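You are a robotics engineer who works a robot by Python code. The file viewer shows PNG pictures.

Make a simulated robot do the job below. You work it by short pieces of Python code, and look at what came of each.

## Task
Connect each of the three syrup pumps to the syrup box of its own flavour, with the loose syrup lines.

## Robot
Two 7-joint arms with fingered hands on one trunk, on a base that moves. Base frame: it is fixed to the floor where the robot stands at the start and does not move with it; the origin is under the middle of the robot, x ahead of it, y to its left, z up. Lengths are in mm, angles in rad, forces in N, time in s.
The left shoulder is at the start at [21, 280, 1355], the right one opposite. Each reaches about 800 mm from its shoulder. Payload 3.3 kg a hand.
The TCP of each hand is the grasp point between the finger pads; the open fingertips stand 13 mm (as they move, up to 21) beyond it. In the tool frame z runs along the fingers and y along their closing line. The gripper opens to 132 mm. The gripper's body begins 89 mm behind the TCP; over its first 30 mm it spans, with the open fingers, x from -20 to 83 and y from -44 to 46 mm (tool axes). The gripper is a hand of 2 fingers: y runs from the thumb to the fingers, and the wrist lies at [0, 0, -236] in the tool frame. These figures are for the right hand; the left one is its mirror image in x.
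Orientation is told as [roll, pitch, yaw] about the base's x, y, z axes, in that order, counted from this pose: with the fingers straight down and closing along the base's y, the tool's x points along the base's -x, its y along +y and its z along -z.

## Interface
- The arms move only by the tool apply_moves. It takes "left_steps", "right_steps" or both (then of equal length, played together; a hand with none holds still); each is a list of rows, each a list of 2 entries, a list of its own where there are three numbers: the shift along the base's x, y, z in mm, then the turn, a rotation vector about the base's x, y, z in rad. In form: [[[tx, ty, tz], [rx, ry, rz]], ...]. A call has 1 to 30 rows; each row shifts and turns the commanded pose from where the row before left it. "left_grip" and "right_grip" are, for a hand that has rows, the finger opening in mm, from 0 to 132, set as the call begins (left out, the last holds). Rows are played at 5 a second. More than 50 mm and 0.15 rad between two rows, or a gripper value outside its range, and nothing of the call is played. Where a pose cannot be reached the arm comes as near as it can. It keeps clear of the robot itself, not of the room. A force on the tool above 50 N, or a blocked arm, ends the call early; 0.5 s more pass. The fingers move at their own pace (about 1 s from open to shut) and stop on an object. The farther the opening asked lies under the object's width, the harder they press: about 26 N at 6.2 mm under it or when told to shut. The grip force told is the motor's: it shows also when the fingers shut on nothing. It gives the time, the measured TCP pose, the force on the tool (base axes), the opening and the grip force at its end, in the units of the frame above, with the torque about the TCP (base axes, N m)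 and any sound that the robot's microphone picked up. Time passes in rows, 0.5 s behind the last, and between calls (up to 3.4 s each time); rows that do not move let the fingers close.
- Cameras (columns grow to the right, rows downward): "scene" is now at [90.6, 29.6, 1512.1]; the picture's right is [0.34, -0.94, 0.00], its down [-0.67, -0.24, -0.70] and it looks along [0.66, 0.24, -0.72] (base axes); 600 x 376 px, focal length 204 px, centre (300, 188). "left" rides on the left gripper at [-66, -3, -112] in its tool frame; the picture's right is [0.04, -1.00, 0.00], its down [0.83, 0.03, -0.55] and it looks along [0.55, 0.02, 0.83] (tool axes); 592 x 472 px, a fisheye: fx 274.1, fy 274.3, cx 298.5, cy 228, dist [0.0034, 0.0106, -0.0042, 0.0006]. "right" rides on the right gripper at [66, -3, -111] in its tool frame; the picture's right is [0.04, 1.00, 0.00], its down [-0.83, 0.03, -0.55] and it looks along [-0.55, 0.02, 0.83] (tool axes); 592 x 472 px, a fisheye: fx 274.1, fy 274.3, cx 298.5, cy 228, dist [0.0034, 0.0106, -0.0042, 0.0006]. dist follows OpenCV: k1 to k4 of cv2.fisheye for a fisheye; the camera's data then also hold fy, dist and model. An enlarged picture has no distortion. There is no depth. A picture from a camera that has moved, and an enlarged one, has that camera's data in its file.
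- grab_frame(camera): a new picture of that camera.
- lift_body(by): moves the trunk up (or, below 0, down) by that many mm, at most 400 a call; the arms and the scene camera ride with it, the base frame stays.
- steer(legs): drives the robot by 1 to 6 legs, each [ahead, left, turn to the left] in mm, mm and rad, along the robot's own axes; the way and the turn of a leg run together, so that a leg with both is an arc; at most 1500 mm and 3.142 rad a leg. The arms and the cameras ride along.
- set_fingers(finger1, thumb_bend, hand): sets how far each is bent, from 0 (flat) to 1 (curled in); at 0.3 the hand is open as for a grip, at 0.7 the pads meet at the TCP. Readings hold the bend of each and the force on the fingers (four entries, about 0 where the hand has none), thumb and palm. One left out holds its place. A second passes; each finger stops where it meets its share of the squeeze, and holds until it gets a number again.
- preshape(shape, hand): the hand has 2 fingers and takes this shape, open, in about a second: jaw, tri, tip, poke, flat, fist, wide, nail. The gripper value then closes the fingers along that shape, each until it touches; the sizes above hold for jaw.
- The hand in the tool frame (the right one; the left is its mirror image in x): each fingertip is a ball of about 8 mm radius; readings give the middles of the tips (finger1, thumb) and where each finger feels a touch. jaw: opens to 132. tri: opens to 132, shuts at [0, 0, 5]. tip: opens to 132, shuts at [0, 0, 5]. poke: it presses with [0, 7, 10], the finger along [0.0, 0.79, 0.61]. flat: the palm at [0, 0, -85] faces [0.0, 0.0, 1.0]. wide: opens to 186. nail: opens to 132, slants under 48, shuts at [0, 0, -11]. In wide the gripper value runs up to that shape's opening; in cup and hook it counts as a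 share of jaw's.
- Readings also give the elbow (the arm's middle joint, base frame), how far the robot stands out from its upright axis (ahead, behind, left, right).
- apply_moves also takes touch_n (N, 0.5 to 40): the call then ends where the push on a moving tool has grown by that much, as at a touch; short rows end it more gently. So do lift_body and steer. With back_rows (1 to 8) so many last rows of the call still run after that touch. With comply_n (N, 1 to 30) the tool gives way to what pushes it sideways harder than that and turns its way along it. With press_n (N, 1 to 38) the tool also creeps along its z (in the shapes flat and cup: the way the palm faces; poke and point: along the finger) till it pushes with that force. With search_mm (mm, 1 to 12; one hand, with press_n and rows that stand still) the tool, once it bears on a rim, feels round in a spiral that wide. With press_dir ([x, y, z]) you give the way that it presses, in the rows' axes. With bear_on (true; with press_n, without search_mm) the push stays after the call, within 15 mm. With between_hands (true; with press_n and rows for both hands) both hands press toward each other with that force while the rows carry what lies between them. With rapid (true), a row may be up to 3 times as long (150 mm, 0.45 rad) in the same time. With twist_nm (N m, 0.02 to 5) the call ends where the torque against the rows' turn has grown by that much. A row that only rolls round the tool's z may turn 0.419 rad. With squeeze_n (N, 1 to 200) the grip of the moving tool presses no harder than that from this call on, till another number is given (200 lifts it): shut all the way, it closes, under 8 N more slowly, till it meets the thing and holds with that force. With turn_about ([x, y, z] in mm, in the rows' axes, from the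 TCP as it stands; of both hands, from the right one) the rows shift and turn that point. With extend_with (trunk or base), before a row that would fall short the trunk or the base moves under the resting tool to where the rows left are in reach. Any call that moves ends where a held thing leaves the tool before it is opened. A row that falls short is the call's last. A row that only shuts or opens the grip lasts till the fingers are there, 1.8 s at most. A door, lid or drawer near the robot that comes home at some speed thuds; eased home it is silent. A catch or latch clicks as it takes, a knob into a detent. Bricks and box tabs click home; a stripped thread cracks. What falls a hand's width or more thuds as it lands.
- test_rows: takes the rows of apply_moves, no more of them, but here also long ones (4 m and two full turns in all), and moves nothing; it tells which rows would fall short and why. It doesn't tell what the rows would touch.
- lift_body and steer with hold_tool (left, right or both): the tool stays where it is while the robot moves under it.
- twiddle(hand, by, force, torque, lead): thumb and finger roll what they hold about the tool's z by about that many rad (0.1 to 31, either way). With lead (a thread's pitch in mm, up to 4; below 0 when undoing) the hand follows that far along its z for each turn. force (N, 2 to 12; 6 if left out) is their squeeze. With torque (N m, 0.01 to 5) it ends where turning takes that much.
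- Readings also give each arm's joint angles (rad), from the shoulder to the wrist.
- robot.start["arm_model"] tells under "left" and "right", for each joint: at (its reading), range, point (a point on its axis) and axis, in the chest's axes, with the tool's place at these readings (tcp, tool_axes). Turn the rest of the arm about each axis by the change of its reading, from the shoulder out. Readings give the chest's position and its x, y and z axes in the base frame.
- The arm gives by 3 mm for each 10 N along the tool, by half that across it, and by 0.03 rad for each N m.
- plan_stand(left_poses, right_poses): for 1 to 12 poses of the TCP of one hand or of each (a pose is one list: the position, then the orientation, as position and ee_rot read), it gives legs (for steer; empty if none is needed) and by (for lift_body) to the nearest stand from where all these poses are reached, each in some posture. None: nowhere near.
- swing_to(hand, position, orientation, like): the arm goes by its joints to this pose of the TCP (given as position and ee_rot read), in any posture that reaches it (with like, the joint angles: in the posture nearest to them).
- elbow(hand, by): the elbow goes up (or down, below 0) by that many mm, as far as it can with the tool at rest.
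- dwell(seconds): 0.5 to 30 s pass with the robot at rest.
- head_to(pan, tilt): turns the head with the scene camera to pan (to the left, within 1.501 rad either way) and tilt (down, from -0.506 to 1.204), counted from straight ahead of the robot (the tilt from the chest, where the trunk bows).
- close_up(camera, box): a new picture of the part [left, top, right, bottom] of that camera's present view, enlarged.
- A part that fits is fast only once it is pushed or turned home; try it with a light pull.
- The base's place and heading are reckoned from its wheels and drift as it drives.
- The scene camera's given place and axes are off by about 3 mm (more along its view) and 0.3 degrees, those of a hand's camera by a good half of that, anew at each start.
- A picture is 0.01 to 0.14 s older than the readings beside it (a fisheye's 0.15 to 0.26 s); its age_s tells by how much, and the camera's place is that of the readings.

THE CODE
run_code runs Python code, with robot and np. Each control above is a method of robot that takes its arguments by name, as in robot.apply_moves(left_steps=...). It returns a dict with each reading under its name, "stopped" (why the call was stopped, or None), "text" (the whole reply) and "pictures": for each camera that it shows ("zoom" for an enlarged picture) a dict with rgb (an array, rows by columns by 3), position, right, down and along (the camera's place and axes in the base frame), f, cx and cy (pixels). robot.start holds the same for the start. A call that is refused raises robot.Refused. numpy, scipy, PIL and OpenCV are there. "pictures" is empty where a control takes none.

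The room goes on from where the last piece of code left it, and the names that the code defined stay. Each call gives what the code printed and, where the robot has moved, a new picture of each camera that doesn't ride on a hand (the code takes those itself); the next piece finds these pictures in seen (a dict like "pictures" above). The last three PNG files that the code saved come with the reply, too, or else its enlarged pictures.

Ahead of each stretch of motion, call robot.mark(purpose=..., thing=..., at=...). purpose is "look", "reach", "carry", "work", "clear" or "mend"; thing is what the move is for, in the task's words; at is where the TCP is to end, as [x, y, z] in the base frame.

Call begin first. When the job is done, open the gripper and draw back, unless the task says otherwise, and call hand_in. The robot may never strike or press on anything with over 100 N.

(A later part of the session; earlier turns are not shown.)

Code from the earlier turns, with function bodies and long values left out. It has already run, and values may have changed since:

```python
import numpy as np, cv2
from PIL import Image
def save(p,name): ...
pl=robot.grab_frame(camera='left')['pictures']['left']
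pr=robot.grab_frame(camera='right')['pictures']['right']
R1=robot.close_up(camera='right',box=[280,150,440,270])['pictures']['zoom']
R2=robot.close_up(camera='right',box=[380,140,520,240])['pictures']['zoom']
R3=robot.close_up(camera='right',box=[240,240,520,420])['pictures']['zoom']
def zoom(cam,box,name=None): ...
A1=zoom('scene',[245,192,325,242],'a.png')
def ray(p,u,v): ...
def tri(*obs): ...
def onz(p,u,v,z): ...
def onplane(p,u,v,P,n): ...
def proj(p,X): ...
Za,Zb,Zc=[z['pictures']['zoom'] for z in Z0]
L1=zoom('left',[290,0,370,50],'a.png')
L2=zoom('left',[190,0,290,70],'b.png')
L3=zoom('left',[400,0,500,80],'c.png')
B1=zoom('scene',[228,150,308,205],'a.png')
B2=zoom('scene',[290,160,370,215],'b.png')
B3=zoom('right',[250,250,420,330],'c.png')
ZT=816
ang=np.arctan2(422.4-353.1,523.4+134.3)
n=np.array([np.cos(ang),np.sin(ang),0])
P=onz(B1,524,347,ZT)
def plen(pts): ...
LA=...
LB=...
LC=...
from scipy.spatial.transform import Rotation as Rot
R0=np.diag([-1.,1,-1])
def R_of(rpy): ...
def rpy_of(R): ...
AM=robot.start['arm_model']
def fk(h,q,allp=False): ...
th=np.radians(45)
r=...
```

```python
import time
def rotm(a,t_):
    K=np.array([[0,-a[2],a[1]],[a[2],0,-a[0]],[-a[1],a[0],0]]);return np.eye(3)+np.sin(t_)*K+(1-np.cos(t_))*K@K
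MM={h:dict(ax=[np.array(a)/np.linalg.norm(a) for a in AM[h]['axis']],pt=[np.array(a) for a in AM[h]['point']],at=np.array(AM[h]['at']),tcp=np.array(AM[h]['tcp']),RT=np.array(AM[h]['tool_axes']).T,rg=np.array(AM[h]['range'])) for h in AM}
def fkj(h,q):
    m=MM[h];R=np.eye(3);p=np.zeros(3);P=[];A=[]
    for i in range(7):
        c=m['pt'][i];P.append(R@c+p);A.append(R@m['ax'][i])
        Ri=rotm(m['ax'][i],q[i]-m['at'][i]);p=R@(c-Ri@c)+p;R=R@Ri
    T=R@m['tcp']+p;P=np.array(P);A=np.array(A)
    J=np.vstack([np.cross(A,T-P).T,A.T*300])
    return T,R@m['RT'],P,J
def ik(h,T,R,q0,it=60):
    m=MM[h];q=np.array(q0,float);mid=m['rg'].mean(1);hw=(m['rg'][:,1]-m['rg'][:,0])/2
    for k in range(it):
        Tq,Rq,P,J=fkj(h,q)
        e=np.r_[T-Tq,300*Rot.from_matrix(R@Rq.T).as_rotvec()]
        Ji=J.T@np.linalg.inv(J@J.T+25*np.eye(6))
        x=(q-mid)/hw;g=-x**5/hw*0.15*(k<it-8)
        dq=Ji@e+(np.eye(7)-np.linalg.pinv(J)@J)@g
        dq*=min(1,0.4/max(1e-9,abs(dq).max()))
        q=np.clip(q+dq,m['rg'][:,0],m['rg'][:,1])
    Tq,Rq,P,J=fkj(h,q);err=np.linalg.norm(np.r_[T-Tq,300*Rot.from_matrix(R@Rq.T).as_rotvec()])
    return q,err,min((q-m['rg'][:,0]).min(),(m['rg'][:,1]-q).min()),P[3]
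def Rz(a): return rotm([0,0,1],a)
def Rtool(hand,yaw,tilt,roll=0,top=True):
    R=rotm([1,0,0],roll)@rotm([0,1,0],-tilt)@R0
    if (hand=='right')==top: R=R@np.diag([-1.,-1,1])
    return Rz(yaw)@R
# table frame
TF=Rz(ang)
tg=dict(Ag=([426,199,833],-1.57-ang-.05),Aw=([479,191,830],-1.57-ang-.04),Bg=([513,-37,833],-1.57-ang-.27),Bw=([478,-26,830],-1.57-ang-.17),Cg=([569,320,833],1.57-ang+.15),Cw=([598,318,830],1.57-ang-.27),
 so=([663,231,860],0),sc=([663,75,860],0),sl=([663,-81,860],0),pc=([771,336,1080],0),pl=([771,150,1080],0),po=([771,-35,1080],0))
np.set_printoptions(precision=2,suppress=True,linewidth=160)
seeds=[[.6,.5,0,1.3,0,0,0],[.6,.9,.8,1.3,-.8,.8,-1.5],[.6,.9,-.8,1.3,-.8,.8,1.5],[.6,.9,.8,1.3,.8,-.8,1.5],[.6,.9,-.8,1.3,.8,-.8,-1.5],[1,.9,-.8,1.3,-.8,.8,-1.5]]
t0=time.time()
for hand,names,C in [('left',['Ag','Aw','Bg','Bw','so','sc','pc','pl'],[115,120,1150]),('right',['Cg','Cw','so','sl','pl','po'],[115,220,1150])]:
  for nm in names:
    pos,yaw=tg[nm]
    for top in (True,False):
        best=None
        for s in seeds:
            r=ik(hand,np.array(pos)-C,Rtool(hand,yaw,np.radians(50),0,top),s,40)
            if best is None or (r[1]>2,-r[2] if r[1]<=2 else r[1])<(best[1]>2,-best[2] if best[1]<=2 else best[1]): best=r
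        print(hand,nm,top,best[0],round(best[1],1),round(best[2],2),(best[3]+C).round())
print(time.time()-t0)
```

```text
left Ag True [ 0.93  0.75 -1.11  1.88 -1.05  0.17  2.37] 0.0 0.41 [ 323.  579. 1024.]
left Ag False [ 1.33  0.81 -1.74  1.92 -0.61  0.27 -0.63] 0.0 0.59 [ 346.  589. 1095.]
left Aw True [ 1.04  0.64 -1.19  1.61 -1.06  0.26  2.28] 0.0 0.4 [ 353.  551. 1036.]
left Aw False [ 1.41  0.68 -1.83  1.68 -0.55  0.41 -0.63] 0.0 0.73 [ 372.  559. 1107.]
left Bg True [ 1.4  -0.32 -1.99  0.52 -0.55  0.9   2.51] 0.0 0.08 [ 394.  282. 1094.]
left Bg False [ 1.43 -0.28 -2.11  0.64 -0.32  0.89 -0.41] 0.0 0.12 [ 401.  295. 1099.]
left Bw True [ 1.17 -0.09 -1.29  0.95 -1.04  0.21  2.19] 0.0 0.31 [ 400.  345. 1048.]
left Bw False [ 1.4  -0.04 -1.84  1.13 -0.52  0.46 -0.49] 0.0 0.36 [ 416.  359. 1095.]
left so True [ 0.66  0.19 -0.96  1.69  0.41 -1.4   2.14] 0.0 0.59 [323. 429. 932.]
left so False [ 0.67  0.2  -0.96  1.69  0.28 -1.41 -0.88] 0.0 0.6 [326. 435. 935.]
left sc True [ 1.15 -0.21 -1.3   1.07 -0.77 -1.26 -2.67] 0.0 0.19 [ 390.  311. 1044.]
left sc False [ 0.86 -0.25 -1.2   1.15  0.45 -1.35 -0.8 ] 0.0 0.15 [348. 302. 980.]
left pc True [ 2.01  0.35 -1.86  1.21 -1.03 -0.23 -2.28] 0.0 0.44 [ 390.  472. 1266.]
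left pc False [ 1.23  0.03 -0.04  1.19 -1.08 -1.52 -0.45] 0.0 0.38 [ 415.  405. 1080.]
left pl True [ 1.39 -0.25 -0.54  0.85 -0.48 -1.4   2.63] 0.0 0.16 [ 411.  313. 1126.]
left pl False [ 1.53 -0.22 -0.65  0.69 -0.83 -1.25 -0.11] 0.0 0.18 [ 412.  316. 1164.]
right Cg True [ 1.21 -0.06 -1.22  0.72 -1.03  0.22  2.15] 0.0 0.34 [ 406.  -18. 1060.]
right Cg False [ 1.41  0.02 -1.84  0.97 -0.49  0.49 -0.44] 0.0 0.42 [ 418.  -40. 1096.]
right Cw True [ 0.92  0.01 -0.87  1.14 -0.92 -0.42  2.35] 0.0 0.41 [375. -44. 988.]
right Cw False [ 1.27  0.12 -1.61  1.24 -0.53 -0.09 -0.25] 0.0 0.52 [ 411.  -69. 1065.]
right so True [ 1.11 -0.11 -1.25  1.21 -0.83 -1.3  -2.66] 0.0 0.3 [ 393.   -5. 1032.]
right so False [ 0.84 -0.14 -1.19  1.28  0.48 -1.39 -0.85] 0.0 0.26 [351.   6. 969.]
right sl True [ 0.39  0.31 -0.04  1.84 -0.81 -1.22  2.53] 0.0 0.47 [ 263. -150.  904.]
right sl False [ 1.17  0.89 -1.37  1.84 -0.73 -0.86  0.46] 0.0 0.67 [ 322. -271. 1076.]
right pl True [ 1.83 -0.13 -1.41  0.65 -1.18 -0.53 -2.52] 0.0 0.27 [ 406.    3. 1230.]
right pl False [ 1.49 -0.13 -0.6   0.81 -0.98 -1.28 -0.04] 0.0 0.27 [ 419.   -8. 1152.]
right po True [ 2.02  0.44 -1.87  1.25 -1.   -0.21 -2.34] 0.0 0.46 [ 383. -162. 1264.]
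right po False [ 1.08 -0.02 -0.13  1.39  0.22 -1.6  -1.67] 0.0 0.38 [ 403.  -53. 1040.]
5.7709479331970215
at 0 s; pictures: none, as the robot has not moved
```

```python
def bestik(hand,T,R,seeds,cond=lambda q:True):
    best=None
    for s in seeds:
        r=ik(hand,T,R,s,40)
        key=(not cond(r[0]),r[1]>2,-r[2] if r[1]<=2 else r[1])
        if best is None or key<best[0]: best=(key,r)
    return best[1]
sd=[[.6,.3,-.8,1.5,.3,-1.3,2.1],[.9,.7,-1.1,1.6,-1,.2,2.3],[.6,.3,-.3,1.3,-.5,-1.4,2.5],[.8,.1,-1.3,1.3,1.,-1.6,1.5],[1.3,.3,-1.8,1.3,0,-1.5,-2.5]]
for tilt in (45,55):
 for hand,names,C in [('left',list(tg),[125,10,1170]),('right',['Bg','Bw','Cg','Cw','so','sl','pl','po'],[125,220,1170])]:
  for nm in names:
    pos,yaw=tg[nm]
    best=bestik(hand,np.array(pos)-C,Rtool(hand,yaw,np.radians(tilt),0,True),sd,lambda q:q[6]>0)
    print(tilt,hand,nm,best[0],round(best[1],1),round(best[2],2),(best[3]+C).round())
```

```text
45 left Ag [ 0.99  1.04 -1.24  1.89 -1.03  0.32  2.2 ] 0.0 0.44 [ 290.  525. 1086.]
45 left Aw [ 1.12  0.89 -1.35  1.64 -1.04  0.39  2.15] 0.0 0.42 [ 328.  498. 1089.]
45 left Bg [ 1.31  0.08 -1.54  0.97 -1.05  0.47  2.12] 0.0 0.42 [ 425.  284. 1097.]
45 left Bw [ 1.17  0.27 -1.38  1.38 -1.03  0.19  2.31] 0.0 0.44 [ 409.  340. 1064.]
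45 left Cg [ 1.03  0.19 -1.46  1.13  0.89 -2.01  3.  ] 131.0 0.0 [ 394.  315. 1025.]
45 left Cw [ 0.91  0.34 -1.35  1.44  0.68 -2.01  2.98] 24.9 0.0 [ 370.  360. 1003.]
45 left so [ 0.4   0.2  -0.3   1.82 -0.37 -1.38  2.29] 0.0 0.61 [278. 339. 918.]
45 left sc [ 0.72  0.09 -0.96  1.56  0.04 -1.45  2.5 ] 0.0 0.49 [346. 291. 962.]
45 left sl [ 0.93 -0.4  -1.14  0.87  0.11 -1.3   2.65] 3.7 0.0 [ 356.  151. 1027.]
45 left pc [ 1.14  0.04 -0.06  1.28  0.77 -1.66  0.85] 0.0 0.35 [ 418.  298. 1076.]
45 left pl [ 1.24 -0.1  -0.18  1.11 -0.87 -1.58  2.65] 0.0 0.3 [ 425.  254. 1105.]
45 left po [ 1.59 -0.4  -0.49  0.29 -0.09 -1.22  2.37] 100.5 0.0 [ 404.  162. 1202.]
45 right Bg [ 1.08 -0.4  -1.26  0.03  1.44 -2.01  2.57] 74.9 0.0 [ 373.   76. 1057.]
45 right Bw [ 1.38 -0.4  -2.24  1.22  1.1  -2.01  3.  ] 571.5 0.0 [ 393.   72. 1104.]
45 right Cg [ 1.23 -0.07 -1.35  0.78 -0.98  0.2   2.26] 0.0 0.34 [ 417.  -15. 1082.]
45 right Cw [ 1.    0.01 -1.06  1.12 -0.9  -0.38  2.49] 0.0 0.42 [ 395.  -41. 1025.]
45 right so [ 0.84 -0.12 -1.1   1.29  0.06 -1.42  2.61] 0.0 0.28 [363.  -1. 989.]
45 right sl [ 0.35  0.1   0.14  1.82 -0.7  -1.34  2.16] 0.0 0.5 [267. -94. 908.]
45 right pl [ 1.34 -0.2  -0.4   0.92 -0.7  -1.49  2.7 ] 0.0 0.21 [ 424.    5. 1132.]
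45 right po [ 1.14 -0.03 -0.26  1.28  0.79 -1.66  1.04] 0.0 0.35 [ 418.  -47. 1074.]
55 left Ag [ 0.87  1.05 -1.18  1.76 -0.97  0.5   2.06] 0.0 0.5 [ 278.  527. 1071.]
55 left Aw [ 1.03  0.9  -1.31  1.51 -1.    0.58  2.01] 0.0 0.47 [ 320.  499. 1074.]
55 left Bg [ 1.25  0.1  -1.53  0.86 -0.99  0.65  2.01] 0.0 0.47 [ 420.  288. 1080.]
55 left Bw [ 1.07  0.32 -1.32  1.32 -0.97  0.32  2.18] 0.0 0.5 [ 395.  353. 1041.]
55 left Cg [ 0.98 -0.32 -1.4   0.08  1.41 -1.93  2.43] 0.0 0.04 [ 367.  170. 1027.]
55 left Cw [ 1.02  0.28 -1.66  1.33  0.82 -2.01  3.  ] 44.2 0.0 [ 385.  341. 1018.]
55 left so [ 0.32  0.33 -0.57  1.88  0.26 -1.17  1.97] 0.0 0.64 [253. 368. 913.]
55 left sc [ 0.75  0.13 -1.3   1.56  0.73 -1.32  2.15] 0.0 0.53 [347. 298. 963.]
55 left sl [ 0.91 -0.37 -1.4   0.92  0.36 -1.25  2.63] 0.0 0.03 [ 351.  158. 1014.]
55 left pc [ 0.98  0.05  0.28  1.49 -0.7  -1.51  1.99] 0.0 0.45 [ 398.  309. 1032.]
55 left pl [ 1.09  0.   -0.37  1.38 -0.66 -1.49  2.6 ] 0.0 0.4 [ 413.  278. 1062.]
55 left po [ 1.4  -0.39 -0.78  0.71 -0.19 -1.28  2.61] 0.0 0.01 [ 403.  158. 1146.]
55 right Bg [ 1.03 -0.4  -1.31  0.03  1.03 -2.01  2.97] 50.9 0.0 [ 366.   77. 1044.]
55 right Bw [ 0.93 -0.4  -1.56  0.03  1.46 -2.01  2.52] 111.0 0.0 [ 348.   78. 1018.]
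55 right Cg [ 1.14  0.01 -1.28  0.81 -0.9   0.29  2.17] 0.0 0.41 [ 410.  -37. 1056.]
55 right Cw [ 0.87  0.1  -1.03  1.22 -0.72 -0.3   2.36] 0.0 0.5 [375. -67. 993.]
55 right so [ 0.88 -0.07 -1.41  1.32  0.42 -1.36  2.57] 0.0 0.33 [368. -15. 991.]
55 right sl [ 0.23  0.39 -0.18  1.9  -0.33 -1.07  2.26] 0.0 0.62 [ 230. -167.  912.]
55 right pl [ 1.19 -0.1  -0.59  1.22 -0.46 -1.46  2.63] 0.0 0.3 [ 419.  -18. 1087.]
55 right po [ 1.03  0.07  0.02  1.45 -0.98 -1.49  2.52] 0.0 0.47 [ 406.  -84. 1046.]
at 0 s; pictures: none, as the robot has not moved
```

```python
T1=zoom('right',[180,0,380,180],'a.png')
T2=zoom('scene',[210,235,450,376],'b.png')
T3=zoom('left',[300,20,520,200],'c.png')
```

```text
at 0 s; pictures: a.png, b.png, c.png
```

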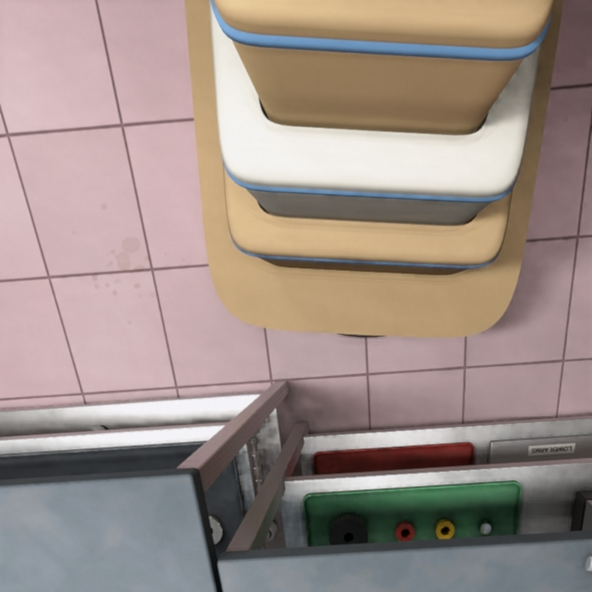

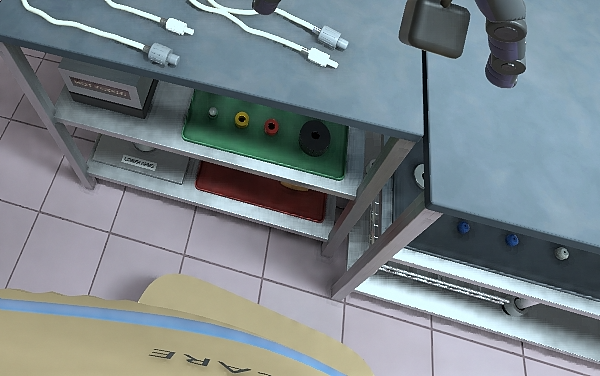

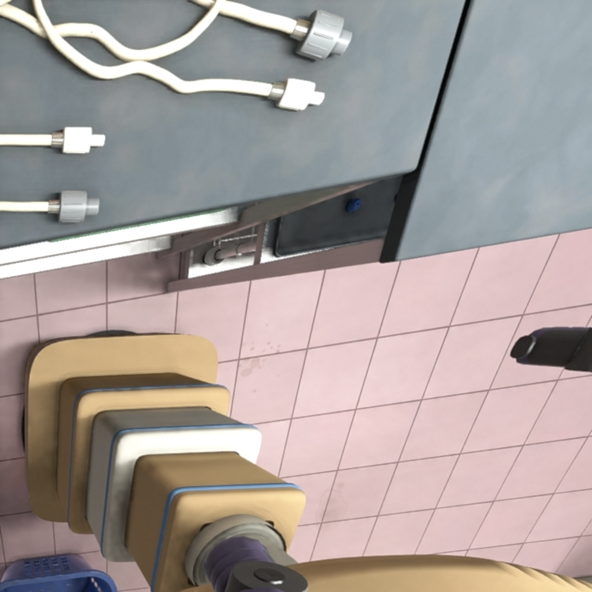

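```python
np.set_printoptions(precision=1,suppress=True,linewidth=160)
def tf(X): return TF.T@np.array(X)
print('t2 corner',tri((T2,426,205),(T1,195,470),(T3,396,260)), tf(tri((T2,426,205),(T1,195,470),(T3,396,260))[0]))
print('t2 leg foot',tf(onz(T1,289,381,0)),tf(onz(T1,275,381,0)),tf(onz(T2,333,298,0)),tf(onz(T3,170,292,0)))
print('t1 leg foot',tf(onz(T1,308,422,0)),tf(onz(T2,88,189,0)))
print('t1 lower shelf',tri((T1,315,452),(T2,322,222)), tf(onz(T1,400,430,200)))
print('base corner', tri((T1,495,325),(T3,35,345)),tri((T1,230,315),(T3,210,341)))
for z in (100,150,200):
    print(z,[onz(T1,u,v,z) for u,v in [(210,270),(230,315),(270,329),(365,336),(460,337),(495,325),(520,275)]])
print('col', tri((T1,242,252),(T3,226,390)),tri((T1,232,182),(T3,258,430)))
```

```text
t2 corner (array([ 339. , -141.2,  822.7]), [4.9, 1.9, 4.5]) [ 322.4 -175.9  822.7]
t2 leg foot [ 332.8 -177.8    0. ] [ 330.9 -206.5    0. ] [ 329.9 -186.3    0. ] [ 325.6 -193.4    0. ]
t1 leg foot [ 412.  -147.4    0. ] [409.3 474.6   0. ]
t1 lower shelf (array([457.4, -80.9, 135.8]), [1.0, 1.0]) [406.7  36.3 200. ]
base corner (array([236. , 232. , 154.3]), [2.7, 2.7]) (array([ 234.5, -217.4,  191. ]), [3.0, 3.0])
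100 [array([ 174.5, -264.8,  100. ]), array([ 238.9, -235.3,  100. ]), array([ 257.3, -164.3,  100. ]), array([260.9,   8.9, 100. ]), array([255.2, 182.7, 100. ]), array([234. , 243.5, 100. ]), array([159. , 274.3, 100. ])]
150 [array([ 176.2, -254.3,  150. ]), array([ 238., -226.,  150.]), array([ 255.7, -157.8,  150. ]), array([259.2,   8.4, 150. ]), array([253.7, 175.2, 150. ]), array([233.4, 233.5, 150. ]), array([161.4, 263.1, 150. ])]
200 [array([ 178. , -243.8,  200. ]), array([ 237.2, -216.7,  200. ]), array([ 254.1, -151.4,  200. ]), array([257.4,   7.9, 200. ]), array([252.2, 167.7, 200. ]), array([232.7, 223.6, 200. ]), array([163.8, 251.9, 200. ])]
col (array([ 164.6, -141.7,  493.1]), [5.1, 5.1]) (array([ 129.4, -114. ,  695.6]), [4.7, 4.7])
at 0 s; pictures: none, as the robot has not moved
```

```python
def base_clear(nn,tt,a):
    # rounded square, half 260, r 80
    s=np.linspace(-180,180,37);core=np.r_[np.c_[s*0+180,s],np.c_[s,s*0+180],np.c_[s,s*0-180]]
    P=core@Rz(a)[:2,:2].T+[nn,tt]
    d1=404-P[:,0]
    d2=np.hypot(np.maximum(322-P[:,0],0),np.maximum(P[:,1]+176,0))
    return min(d1.min(),d2.min())-80
def nmax(tt,a,c=20):
    nn=150
    while base_clear(nn,tt,a)<c: nn-=2
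    return nn
def marg(hand,nm,st,tilt=np.radians(53),roll=0):
    pos,yaw=tg[nm];nn,tt,a,z=st
    T=Rz(-a)@(np.array(pos)-[nn,tt,z]);R=Rz(-a)@Rtool(hand,yaw,tilt,roll,True)
    s=[.95,.4,-1.15,1.4,-.95,.3,2.2] if nm[0] in 'ABC' else [.8,.1,-.6,1.4,-.2,-1.35,2.4]
    q,e,m,el=ik(hand,T,R,s,30)
    return m if e<2 else -e/100
t0=time.time()
L=['Bg','Bw','Ag','sl','sc','pl','pc'];Rr=['Cg','Cw','so','po','pl','sl']
print('               L',L,'R',Rr)
for a in (-.5,-.3,-.15,0,.15,.3):
    for tt in (50,110,170,230):
        st=(nmax(tt,a),tt,a,1150)
        print(st,' '.join('%5.2f'%marg('left',k,st) for k in L),' | ',' '.join('%5.2f'%marg('right',k,st) for k in Rr))
print(time.time()-t0)
```

```text
L ['Bg', 'Bw', 'Ag', 'sl', 'sc', 'pl', 'pc'] R ['Cg', 'Cw', 'so', 'po', 'pl', 'sl']
(58, 50, -0.5, 1150)  0.48  0.56  0.38  0.43  0.28  0.21  0.20  |  -4.49 -4.60 -5.88 -3.32 -5.76 -1.83
(58, 110, -0.5, 1150)  0.49  0.55  0.33  0.26  0.33  0.24  0.20  |  -3.72 -4.31 -5.03 -2.51 -5.05 -0.41
(58, 170, -0.5, 1150)  0.50  0.55  0.32 -0.98  0.40  0.28  0.20  |  -2.61 -3.47 -3.89 -1.73 -4.22  0.07
(58, 230, -0.5, 1150)  0.49  0.57  0.37 -1.78  0.42  0.36  0.21  |  -2.05 -2.65 -3.27 -1.10 -3.39  0.12
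(78, 50, -0.3, 1150)  0.46  0.50  0.48  0.22  0.42  0.32  0.29  |  -3.38 -4.10 -12.79 -1.81 -4.42  0.24
(78, 110, -0.3, 1150)  0.47  0.51  0.44 -0.59  0.45  0.36  0.29  |  -2.14 -3.26 -10.45 -0.98 -3.57  0.35
(78, 170, -0.3, 1150)  0.37  0.53  0.46 -2.60  0.37  0.41  0.30  |  -1.53 -2.39 -2.89 -0.21 -2.72  0.43
(78, 230, -0.3, 1150) -0.19  0.34  0.47 -3.38  0.11  0.24  0.32  |  -0.95 -1.77 -1.13 -0.21 -1.88  0.49
(72, 50, -0.15, 1150)  0.47  0.47  0.50 -0.23  0.55  0.43  0.46  |  -2.14 -3.22 -12.58 -0.74 -3.33  0.42
(98, 110, -0.15, 1150)  0.37  0.50  0.54 -6.76  0.41  0.35  0.36  |  -1.31 -2.29 -3.02  0.17 -2.52  0.56
(98, 170, -0.15, 1150)  0.13  0.37  0.53 -4.91  0.18  0.22  0.37  |  -0.53 -0.21 -0.79  0.27 -1.58  0.59
(98, 230, -0.15, 1150) -0.46  0.08  0.51 -4.51 -0.63  0.00  0.40  |  -0.11  0.23  0.12  0.34  0.02  0.60
(52, 50, 0, 1150) -0.18  0.36  0.42 -12.27  0.32  0.22  0.51  |  -1.44 -2.27 -3.56  0.16 -2.23  0.56
(124, 110, 0, 1150)  0.15  0.40  0.49 -3.24  0.25  0.19  0.39  |  -0.30  0.12 -0.74  0.34 -0.34  0.63
(124, 170, 0, 1150) -0.70  0.16  0.49 -14.67  0.02  0.03  0.36  |   0.22  0.34  0.14  0.38  0.13  0.59
(124, 230, 0, 1150) -0.87 -0.68  0.50 -15.21 -1.97 -1.59  0.30  |   0.46  0.53  0.36  0.40  0.25  0.58
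(50, 50, 0.15, 1150) -0.56  0.05  0.40 -12.52  0.09 -0.50  0.28  |  -0.86 -1.30 -2.54  0.39 -1.10  0.65
(98, 110, 0.15, 1150) -0.64  0.04  0.44 -12.87  0.01 -0.85  0.30  |   0.18  0.31  0.05  0.38  0.14  0.56
(98, 170, 0.15, 1150) -1.31 -1.32  0.46 -8.68 -1.96 -1.86  0.22  |   0.45  0.51  0.30  0.36  0.30  0.52
(98, 230, 0.15, 1150) -1.97 -2.58  0.47 -15.71 -7.93 -3.01  0.10  |   0.52  0.49  0.48  0.36  0.41  0.53
(78, 50, 0.3, 1150) -0.97 -0.17  0.40 -12.16 -0.34 -1.54 -0.14  |   0.15  0.28 -0.29  0.33  0.15  0.47
(78, 110, 0.3, 1150) -1.54 -0.93  0.42 -8.79 -2.20 -2.38 -0.15  |   0.45  0.50  0.25  0.30  0.35  0.46
(78, 170, 0.3, 1150) -2.14 -1.60  0.44 -14.97 -8.34 -3.23 -0.63  |   0.56  0.48  0.46  0.29  0.38  0.43
(78, 230, 0.3, 1150) -2.75 -3.24  0.36 -13.73 -13.11 -4.07 -1.46  |   0.53  0.43  0.43  0.29  0.33  0.38
9.053236961364746
at 0 s; pictures: none, as the robot has not moved
```

```python
def dia(p,a,b,X):
    o,d1=ray(p,*a);o,d2=ray(p,*b);return 2*np.linalg.norm(np.array(X)-o)*np.sin(np.arccos(d1@d2)/2)
Xw=onz(L1,346,77,828);Xg=onz(L1,329,315,833)
print('white dia',dia(L1,(348,30),(344,123),Xw),'stem',dia(L1,(420,57),(417,98),Xw),'ferrule',dia(L1,(276,52),(274,101),Xw),'hose',dia(L1,(200,56),(200,95),Xw))
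print('white axial',[onz(L1,u,77,828)[1].round(1) for u in (255,297,395,445)])
print('gray dia',dia(L1,(333,258),(325,371),Xg),'stem',dia(L1,(402,285),(398,346),Xg))
print('gray axial',[onz(L1,u,315,833)[1].round(1) for u in (243,282,377,425)])
Bg=onz(R1,80,316,833);Bw=onz(R1,95,265,828);print(Bg,Bw,np.linalg.norm(Bg-Bw), onz(L3,231,95,833),onz(L3,191,192,828))
print('basket',onz(pl,333,205,0),onz(pl,333,215,300),onz(pl,262,192,0))
for st in [(nmax(40,-.4),40,-.4,1150),(nmax(40,-.4),40,-.4,1190),(nmax(60,-.45),60,-.45,1170),(nmax(20,-.4),20,-.4,1170)]:
    print(st,' '.join('%5.2f'%marg('left',k,st) for k in L))
C1=zoom('scene',[246,196,276,218],'a.png')
C2=zoom('right',[285,186,325,226],'b.png')
```

```text
white dia 18.46457791174016 stem 8.102061174153238 ferrule 9.744334867067382 hose 7.781303113640248
white axial [np.float64(267.2), np.float64(255.0), np.float64(226.4), np.float64(211.8)]
gray dia 25.574845106491303 stem 13.767557360082359
gray axial [np.float64(269.8), np.float64(257.8), np.float64(228.5), np.float64(213.7)]
[516.   18.7 833. ] [481.1  26.5 828. ] 36.081320576497546 [515.2  15.7 833. ] [479.5  23.1 828. ]
basket [-502.5  150.1    0. ] [-393.   185.7  300. ] [-397.2  573.4    0. ]
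(68, 40, -0.4, 1150)  0.47  0.52  0.43  0.41  0.35  0.26  0.24
(68, 40, -0.4, 1190)  0.50  0.57  0.54  0.37  0.38  0.34  0.33
(62, 60, -0.45, 1170)  0.50  0.56  0.44  0.38  0.34  0.28  0.27
(68, 20, -0.4, 1170)  0.48  0.55  0.51  0.45  0.36  0.29  0.29
at 0 s; pictures: a.png, b.png
```

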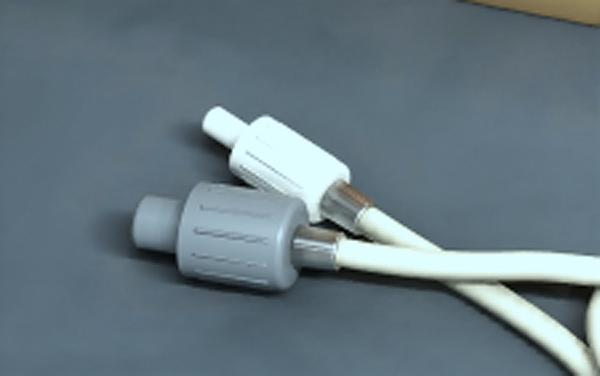

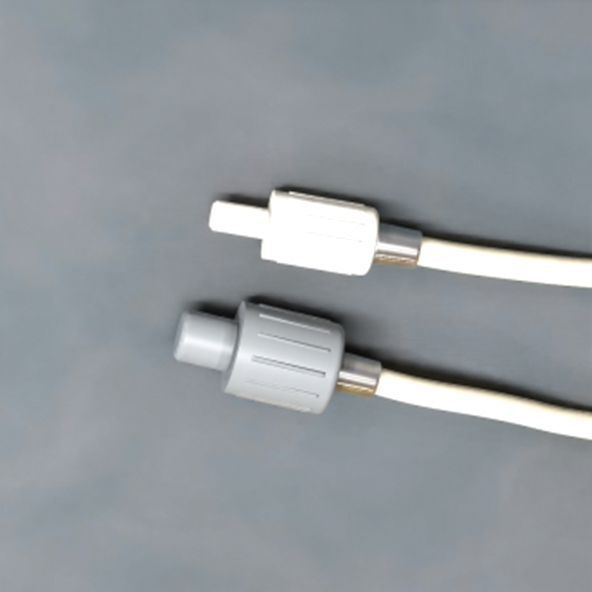

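```python
F1=zoom('scene',[50,60,210,180],'a.png')
F2=zoom('scene',[295,150,445,270],'b.png')
F3=zoom('left',[90,180,250,420],'c.png')
```

```text
at 0 s; pictures: a.png, b.png, c.png
```

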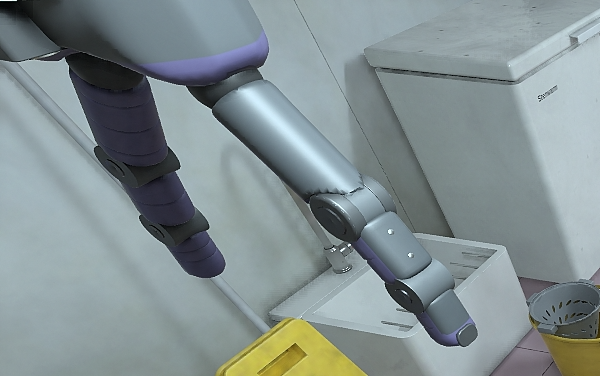

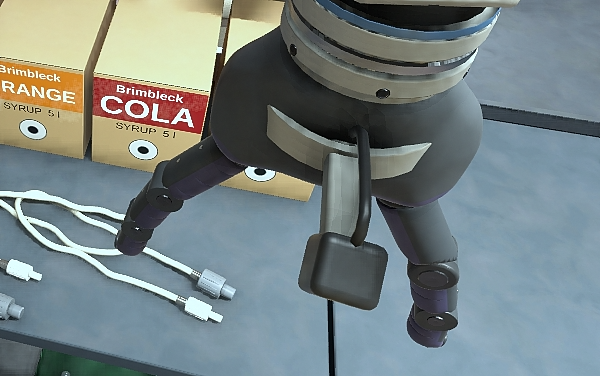

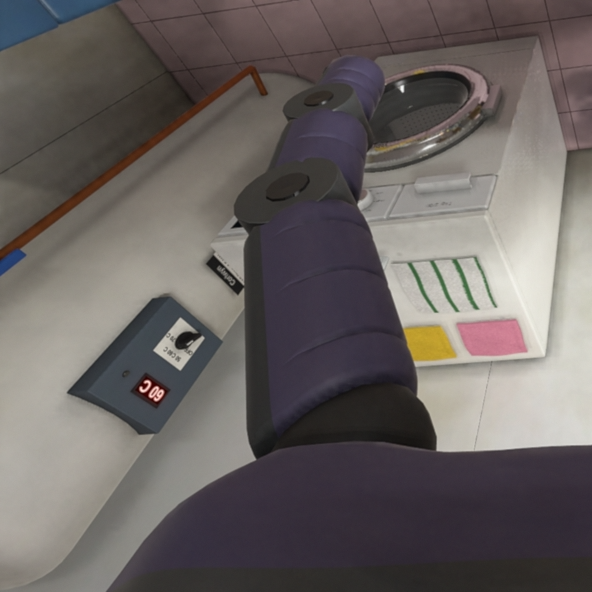

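```python
ZT=819
def show(r,keys=None):
    ks=keys or ['stopped','time','left_position','left_ee_rot','left_contact_force','left_width','left_joint angles','right_position','right_ee_rot','right_contact_force','right_width','right_joint angles','robot x, y, heading','chest position','chest axes']
    for k in ks: print(k,r.get(k))
robot.mark(purpose='reach',thing='grey connector of the syrup line for the lemon box',at=[514,17,833])
r=robot.steer(legs=[[57,50,-0.295]]);print(r['text'][:300])
r=robot.lift_body(by=-170);print(r['text'])
ST=r
```

```text
time: 1.8
left_position: [389.5, 290.8, 1346.6]
left_ee_rot: [-0.005, 0.001, -0.291]
left_contact_force: [0.3, -0.7, -0.1]
left_wrist_torque: [-0.01, 0.04, -0.03]
left_width: 132.0
left_gripper_force: 0.1
left_shape: jaw
left_bend: [0.3, 0.3]
left_finger forces: [0.0, 0.0, 0.0, 0.0, 0.0, 0.0]
left_f
time: 4.5
left_position: [387.6, 292.0, 1177.6]
left_ee_rot: [-0.003, 0.0, -0.291]
left_contact_force: [-0.7, 0.0, 0.1]
left_wrist_torque: [0.03, -0.01, -0.02]
left_width: 132.0
left_gripper_force: 0.0
left_shape: jaw
left_bend: [0.3, 0.3]
left_finger forces: [0.1, 0.0, 0.0, 0.1, 0.0, 0.0]
left_fingertips: [[0.1, 74.6, 5.2], [-0.6, -74.7, 4.5]]
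left_joint angles: [0.103, 2.559, 0.614, 2.098, -1.342, 1.14, -2.162]
left_elbow: [215.1, 439.2, 1439.5]
right_position: [334.5, -44.2, 1060.4]
right_ee_rot: [-0.004, 0.001, -0.293]
right_contact_force: [0.2, -1.1, -0.4]
right_wrist_torque: [0.0, 0.04, -0.05]
right_width: 131.7
right_gripper_force: 0.0
right_shape: jaw
right_bend: [0.3, 0.3]
right_finger forces: [0.1, 0.0, 0.0, 0.0, 0.0, 0.0]
right_fingertips: [[-0.4, 73.9, 4.7], [-0.3, -74.1, 5.3]]
right_joint angles: [2.244, -0.138, -1.534, 1.627, -1.464, 0.632, 1.81]
right_elbow: [244.1, -234.4, 1358.3]
trunk travel left (down, up): [-466.0, 295.0]
robot x, y, heading: [59.7, 42.9, -0.294]
stands out: [330.0, 298.0, 502.0, 337.0]
chest position: [71.4, 39.9, 1183.5]
chest axes: [[0.9565, -0.2902, -0.0307], [0.2903, 0.9569, -0.0016], [0.0298, -0.0074, 0.9995]]
head pan, tilt: [0.344, 0.794]
at 4 s; pictures: scene
```

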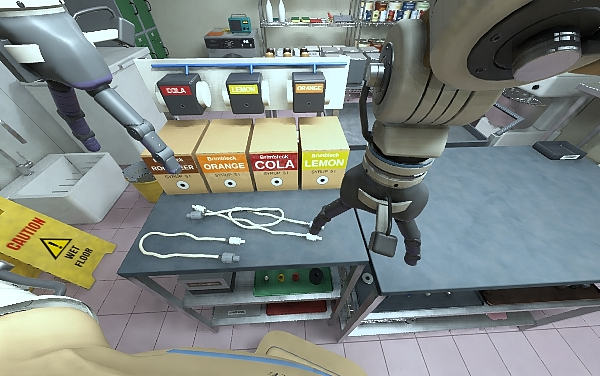

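```python
S1=seen['scene']
D1=zoom('scene',[155,62,335,125],'a.png')
D2=zoom('scene',[165,140,350,200],'b.png')
pr2=robot.grab_frame(camera='right')['pictures']['right']; save(pr2,'c.png')
def blob(p,u,v,rad=10,dark=True,th=None):
    g=p['rgb'].astype(float).mean(2);u0,v0=int(round(u)),int(round(v))
    w=g[max(v0-rad,0):v0+rad+1,max(u0-rad,0):u0+rad+1]
    t_=(w.min()+w.max())/2 if th is None else th
    m=(w<t_) if dark else (w>t_)
    from scipy import ndimage as ndi
    lab,nl=ndi.label(m);l=lab[v0-max(v0-rad,0),u0-max(u0-rad,0)]
    if l==0: return None
    ys,xs=np.nonzero(lab==l)
    return xs.mean()+max(u0-rad,0),ys.mean()+max(v0-rad,0),len(xs)
```

```text
at 4 s; pictures: a.png, b.png, c.png
```

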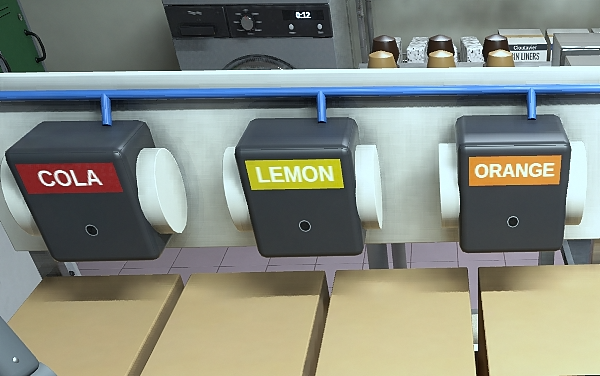

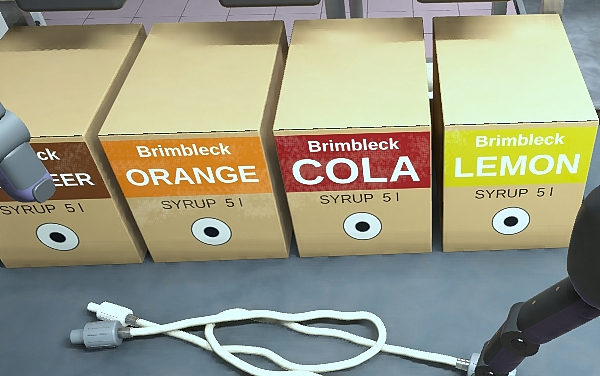

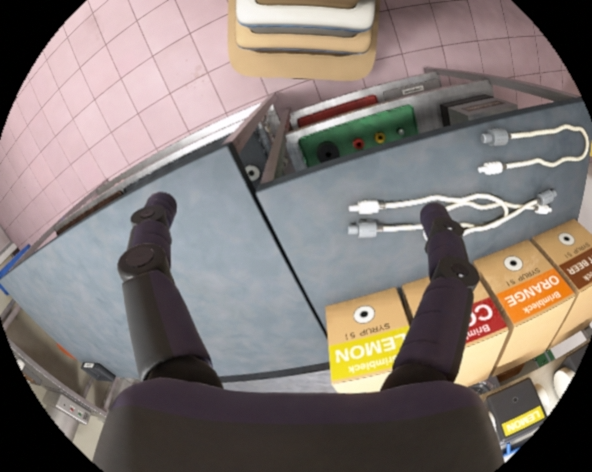

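```python
E1=zoom('right',[335,190,405,250],'a.png')
E2=zoom('right',[325,285,415,345],'b.png')
E3=zoom('right',[470,120,580,290],'c.png')
b=blob(D2,510,221,10);print(b)
print('cola port',tri((Zb,110,169.5),(D1,92,230),(R3,382,296)))
print('lemon port',tri((Zb,299,195),(D1,305,226)))
print('orange port',tri((Zb,502.5,222.5),(D1,513,221.5),(R3,116,303)))
```

```text
(np.float64(510.49107142857144), np.float64(220.91964285714286), 112)
cola port (array([ 750.4,  420.7, 1077.6]), [0.4, 1.7, 1.6])
lemon port (array([ 779.4,  235.2, 1071. ]), [0.4, 0.4])
orange port (array([ 780.2,   45.1, 1081.3]), [1.3, 2.5, 2.6])
at 4 s; pictures: a.png, b.png, c.png
```

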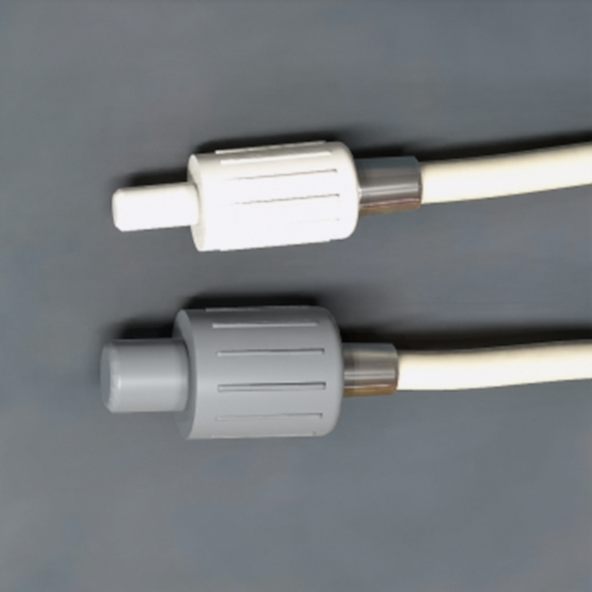

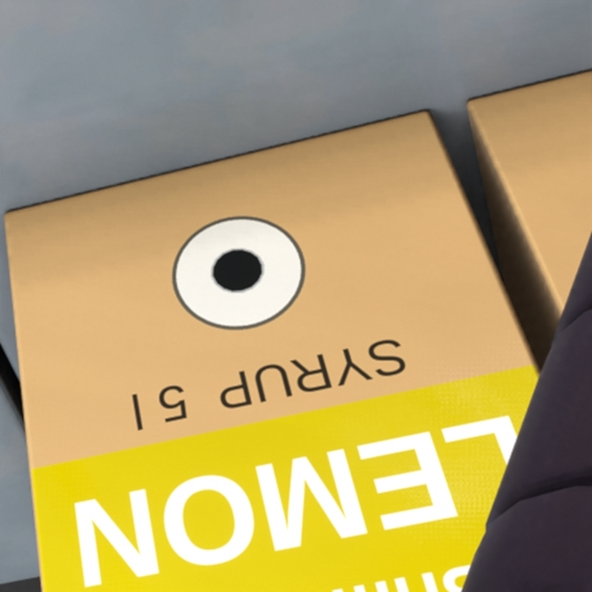

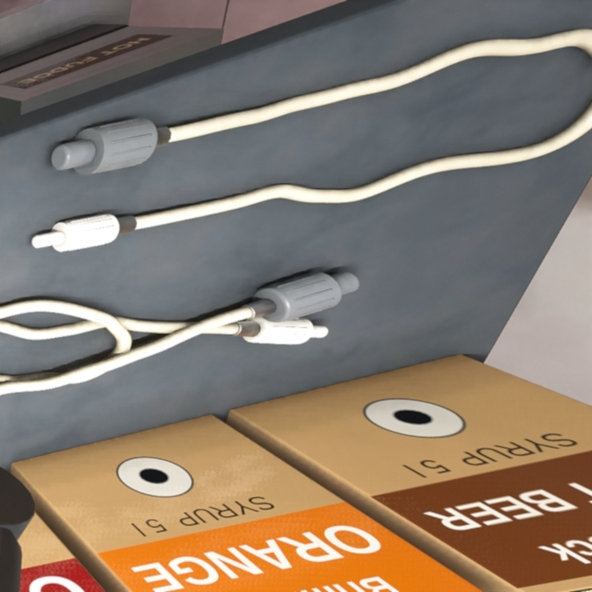

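```python
print('lemon spout',tri((E2,237.5,270),(R1,32,533.5)),tri((E2,237.5,270),(D2,510.5,221)),onplane(E2,237.5,270,[680,0,860],n))
print('box bottom',onz(E2,6,213,ZT),onz(E2,428,110,ZT),onz(E2,468,100,ZT))
for nm,pts,z in [('Bg',[(111,376),(185,375),(262,372),(338,370),(398,367)],832),('Bw',[(118,210),(195,204),(277,196),(357,188),(421,182)],828.5)]:
    P_=np.array([onz(E1,u,v,z) for u,v in pts]);d=P_[0]-P_[-1];print(nm,P_,np.arctan2(d[1],d[0]))
print('Bg',tri((E1,262,372),(L3,231,95)),tri((E1,277,196),(L3,191,192)))
print('Ag',tri((E3,118,146),(L1,329,315)),tri((E3,88,232),(L1,346,77)))
print('Cg',tri((E3,300,296),(C1,241,237),(D2,102,334)),'Cw',tri((E3,280,331),(C1,291,168),(D2,115,313)))
def chest(r): return np.array(r['chest position']),np.array(r['chest axes']).T
def ikw(hand,T,R,q0,r=None,it=60):
    C,A=chest(r or ST);q,e,m,el=ik(hand,A.T@(np.array(T)-C),A.T@R,q0,it);return q,e,m,A@el+C
C,A=chest(ST)
for h in('left','right'):
    T,R,_,_=fkj(h,np.array(ST[h+'_joint angles']));print(A@T+C,ST[h+'_position'])
np.set_printoptions(precision=2)
TILT=np.radians(52)
Rpark=Rtool('right',ang+0.7,np.radians(80));Tpark=TF@[370,-310,1010]
print(Tpark,ikw('right',Tpark,Rpark,[.5,.5,-.6,1.6,-.8,-.5,2.3]))
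Rg=Rtool('left',-1.81,TILT)
for T in ([522,50,900],[514,18,835]): print(ikw('left',T,Rg,[.95,.4,-1.15,1.4,-.95,.3,2.2]))
```

```text
lemon spout (array([684.5,  -8.8, 860.5]), [1.0, 1.0]) (array([656.1, -10. , 881.3]), [1.1, 1.1]) [681.   -9.9 863.5]
box bottom [690.2 -80.8 819. ] [675.4  61.7 819. ] [674.   74.4 819. ]
Bg [[510.4 -10.7 832. ]
 [513.7   3.1 832. ]
 [516.7  17.5 832. ]
 [519.9  31.7 832. ]
 [522.1  42.9 832. ]] -1.7863704036936496
Bw [[476.4  -3.7 828.5]
 [478.7  10.3 828.5]
 [480.8  25.1 828.5]
 [482.8  39.5 828.5]
 [484.5  50.9 828.5]] -1.7178710709201583
Bg (array([514.2,  17. , 835.6]), [0.1, 0.1]) (array([478.7,  24.7, 831.6]), [0.2, 0.2])
Ag (array([404.3, 243.1, 833.9]), [1.1, 1.1]) (array([456.2, 240.6, 829.7]), [0.9, 0.9])
Cg (array([531.5, 377.1, 835.1]), [2.6, 0.3, 2.4]) Cw (array([557.7, 375.7, 834.2]), [2.9, 0.7, 2.3])
[ 383.9  289.9 1178.6] [387.6, 292.0, 1177.6]
[ 330.   -43.6 1062. ] [334.5, -44.2, 1060.4]
[ 400.45 -269.52 1010.  ] (array([ 0.18,  0.93, -0.05,  2.04, -0.82,  0.3 ,  2.54]), np.float64(2.407108914992884e-13), np.float64(0.4575096751709071), array([  -8.85, -473.04, 1014.25]))
(array([ 1.19,  0.8 , -1.23,  1.52, -0.99,  0.4 ,  2.35]), np.float64(2.2427099753990446e-13), np.float64(0.4795344788329742), array([ 422.4 ,  421.75, 1103.71]))
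(array([ 1.05,  0.65, -1.21,  1.37, -0.94,  0.32,  2.22]), np.float64(4.837144430527262e-13), np.float64(0.527321960087813), array([ 420.13,  387.88, 1063.07]))
at 4 s; pictures: none, as the robot has not moved
```

```python
def jpath(hand,q0,q1,r=None,N=11):
    C,A=chest(r or ST)
    for s in np.linspace(0,1,N):
        T,R,P,_=fkj(hand,np.array(q0)*(1-s)+np.array(q1)*s)
        print('%.1f'%s,(A@T+C).round(),'z',(A@R[:,2]).round(2),'wrist',(A@P[5]+C).round(),'elbow',(A@P[3]+C).round())
qpark=ikw('right',Tpark,Rpark,[.5,.5,-.6,1.6,-.8,-.5,2.3])[0]
jpath('right',ST['right_joint angles'],qpark)
Rg=Rtool('left',-1.79,TILT)
Tpre=np.array([515.5,18,836])-Rg[:,2]*0+np.array([8,36,75])
qpre=ikw('left',Tpre,Rg,[.95,.4,-1.15,1.4,-.95,.3,2.2])[0]
print(Tpre,qpre)
jpath('left',ST['left_joint angles'],qpre)
```

```text
0.0 [ 330.  -44. 1062.] z [ 0. -0. -1.] wrist [ 330.  -43. 1298.] elbow [ 242. -236. 1356.]
0.1 [ 313.   -6. 1059.] z [-0.12  0.26 -0.96] wrist [ 342.  -68. 1286.] elbow [ 266. -275. 1312.]
0.2 [ 307.   20. 1072.] z [-0.21  0.51 -0.84] wrist [ 356. -100. 1270.] elbow [ 277. -312. 1260.]
0.3 [ 314.   29. 1090.] z [-0.23  0.71 -0.67] wrist [ 368. -139. 1248.] elbow [ 275. -346. 1205.]
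0.4 [ 333.   19. 1107.] z [-0.18  0.86 -0.48] wrist [ 376. -184. 1219.] elbow [ 260. -376. 1149.]
0.5 [ 359.   -8. 1114.] z [-0.07  0.95 -0.3 ] wrist [ 375. -233. 1185.] elbow [ 231. -401. 1098.]
0.6 [ 385.  -49. 1108.] z [ 0.09  0.98 -0.17] wrist [ 365. -282. 1148.] elbow [ 191. -422. 1056.]
0.7 [ 405. -102. 1090.] z [ 0.26  0.96 -0.09] wrist [ 343. -328. 1112.] elbow [ 143. -439. 1025.]
0.8 [ 415. -159. 1064.] z [ 0.43  0.9  -0.07] wrist [ 312. -371. 1082.] elbow [  90. -452. 1007.]
0.9 [ 412. -216. 1036.] z [ 0.58  0.81 -0.11] wrist [ 276. -408. 1061.] elbow [  38. -463. 1004.]
1.0 [ 400. -269. 1010.] z [ 0.68  0.71 -0.17] wrist [ 239. -437. 1051.] elbow [  -9. -473. 1014.]
[523.5  54.  911. ] [ 1.2   0.82 -1.21  1.56 -0.99  0.39  2.39]
0.0 [ 384.  290. 1179.] z [ 0. -0. -1.] wrist [ 383.  290. 1415.] elbow [ 215.  440. 1437.]
0.1 [ 413.  312. 1177.] z [ 0.06 -0.2  -0.98] wrist [ 399.  360. 1408.] elbow [ 209.  488. 1405.]
0.2 [ 441.  331. 1164.] z [ 0.11 -0.38 -0.92] wrist [ 414.  421. 1381.] elbow [ 210.  528. 1364.]
0.3 [ 467.  342. 1141.] z [ 0.15 -0.53 -0.84] wrist [ 432.  467. 1339.] elbow [ 219.  557. 1317.]
0.4 [ 492.  340. 1109.] z [ 0.16 -0.64 -0.75] wrist [ 455.  492. 1286.] elbow [ 235.  573. 1268.]
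0.5 [ 515.  321. 1072.] z [ 0.15 -0.73 -0.67] wrist [ 481.  494. 1229.] elbow [ 259.  577. 1221.]
0.6 [ 533.  285. 1033.] z [ 0.11 -0.79 -0.6 ] wrist [ 508.  472. 1175.] elbow [ 289.  568. 1179.]
0.7 [544. 235. 997.] z [ 0.05 -0.83 -0.56] wrist [ 533.  430. 1129.] elbow [ 323.  546. 1145.]
0.8 [546. 175. 965.] z [-0.03 -0.84 -0.55] wrist [ 552.  373. 1094.] elbow [ 358.  515. 1122.]
0.9 [538. 112. 937.] z [-0.1  -0.82 -0.56] wrist [ 563.  306. 1070.] elbow [ 391.  475. 1109.]
1.0 [524.  54. 911.] z [-0.17 -0.77 -0.62] wrist [ 564.  236. 1057.] elbow [ 420.  428. 1108.]
at 4 s; pictures: none, as the robot has not moved
```

```python
def fl(v): return [float(x) for x in v]
robot.mark(purpose='clear',thing='right hand, out of the way of the syrup lines',at=fl(Tpark))
r=robot.swing_to(hand='right',position=fl(Tpark),orientation=fl(rpy_of(Rpark)),like=fl(qpark));show(r)
robot.mark(purpose='reach',thing='grey connector of the syrup line for the lemon box',at=[515.5,18,836])
r=robot.swing_to(hand='left',position=fl(Tpre),orientation=fl(rpy_of(Rg)),like=fl(qpre));show(r)
ST=r
G1=robot.grab_frame(camera='left')['pictures']['left'];save(G1,'a.png')
G2=robot.grab_frame(camera='right')['pictures']['right'];save(G2,'b.png')
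```

```text
stopped None
time 8.6
left_position [387.5, 288.6, 1179.1]
left_ee_rot [-0.003, 0.0, -0.291]
left_contact_force [-0.7, -0.5, 0.4]
left_width 132.0
left_joint angles [0.099, 2.56, 0.614, 2.093, -1.346, 1.14, -2.169]
right_position [400.7, -268.5, 1010.2]
right_ee_rot [0.008, 1.393, -2.323]
right_contact_force [-0.1, -0.3, 1.4]
right_width 131.8
right_joint angles [0.19, 1.014, -0.136, 2.059, -0.696, 0.316, 2.581]
robot x, y, heading [59.6, 42.9, -0.294]
chest position [70.9, 37.1, 1183.5]
chest axes [[0.9565, -0.2902, -0.0308], [0.2903, 0.9569, 0.0005], [0.0293, -0.0094, 0.9995]]
stopped None
time 13.8
left_position [524.0, 55.1, 912.1]
left_ee_rot [-0.004, -0.908, -1.79]
left_contact_force [-0.3, -0.3, -1.1]
left_width 132.0
left_joint angles [1.157, 0.82, -1.138, 1.574, -1.037, 0.367, 2.372]
right_position [400.7, -268.2, 1010.3]
right_ee_rot [0.01, 1.393, -2.323]
right_contact_force [-0.7, 1.1, 1.0]
right_width 131.8
right_joint angles [0.178, 1.018, -0.131, 2.065, -0.693, 0.318, 2.58]
robot x, y, heading [59.7, 42.9, -0.294]
chest position [72.5, 37.3, 1183.8]
chest axes [[0.9565, -0.2902, -0.0317], [0.2903, 0.9569, 0.0003], [0.0302, -0.0095, 0.9995]]
at 14 s; pictures: scene, a.png, b.png
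```

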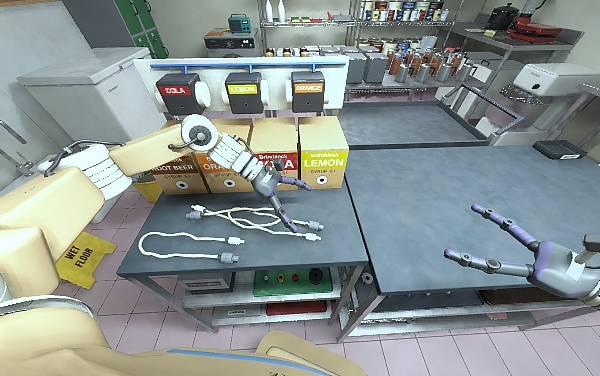

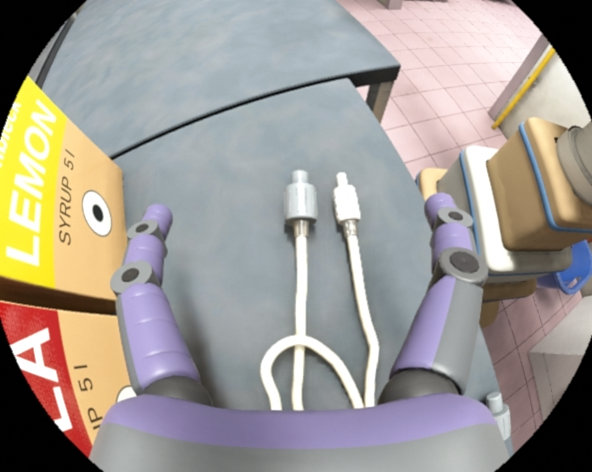

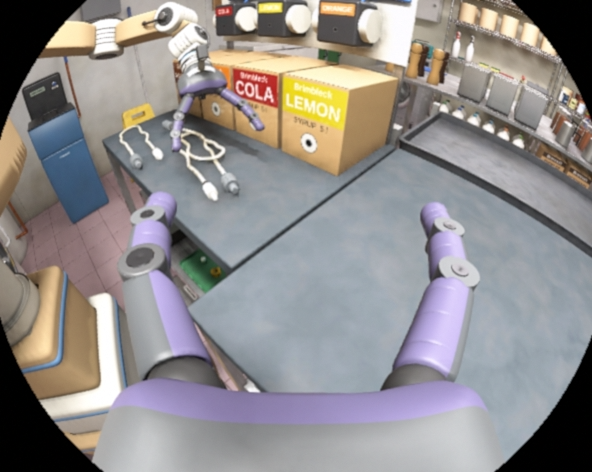

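```python
def zoomat(cam,X,half,name=None,full=None):
    p=full or (robot.grab_frame(camera=cam)['pictures'][cam])
    u,v=proj(p,X);H,W=p['rgb'].shape[:2]
    hv=half if cam!='scene' else half*376/600
    box=[max(0,u-half),max(0,v-hv),min(W,u+half),min(H,v+hv)]
    return zoom(cam,[float(x) for x in box],name)
H1=zoomat('left',[505,18,833],50,'a.png')
H2=zoomat('right',[500,18,833],30,'b.png')
def ellipse_blob(p,X,rad=40,dark=True,th=None):
    u,v=proj(p,X);return blob(p,u,v,rad,dark,th)
H3=zoomat('left',[683,-9,862],40)
H4=zoomat('right',[683,-9,862],25)
def side(*ims,name='c.png'):
    h=max(i.shape[0] for i in ims)
    Image.fromarray(np.hstack([np.pad(i,((0,h-i.shape[0]),(0,0),(0,0))) for i in ims])).save(name)
side(H3['rgb'],H4['rgb'])
b3=ellipse_blob(H3,[683,-9,862],70);b4=ellipse_blob(H4,[683,-9,862],70);print(b3,b4)
```

```text
(np.float64(324.1411149825784), np.float64(297.81184668989545), 4592) (np.float64(279.89333862014274), np.float64(317.1871530531324), 2522)
at 14 s; pictures: a.png, b.png, c.png
```

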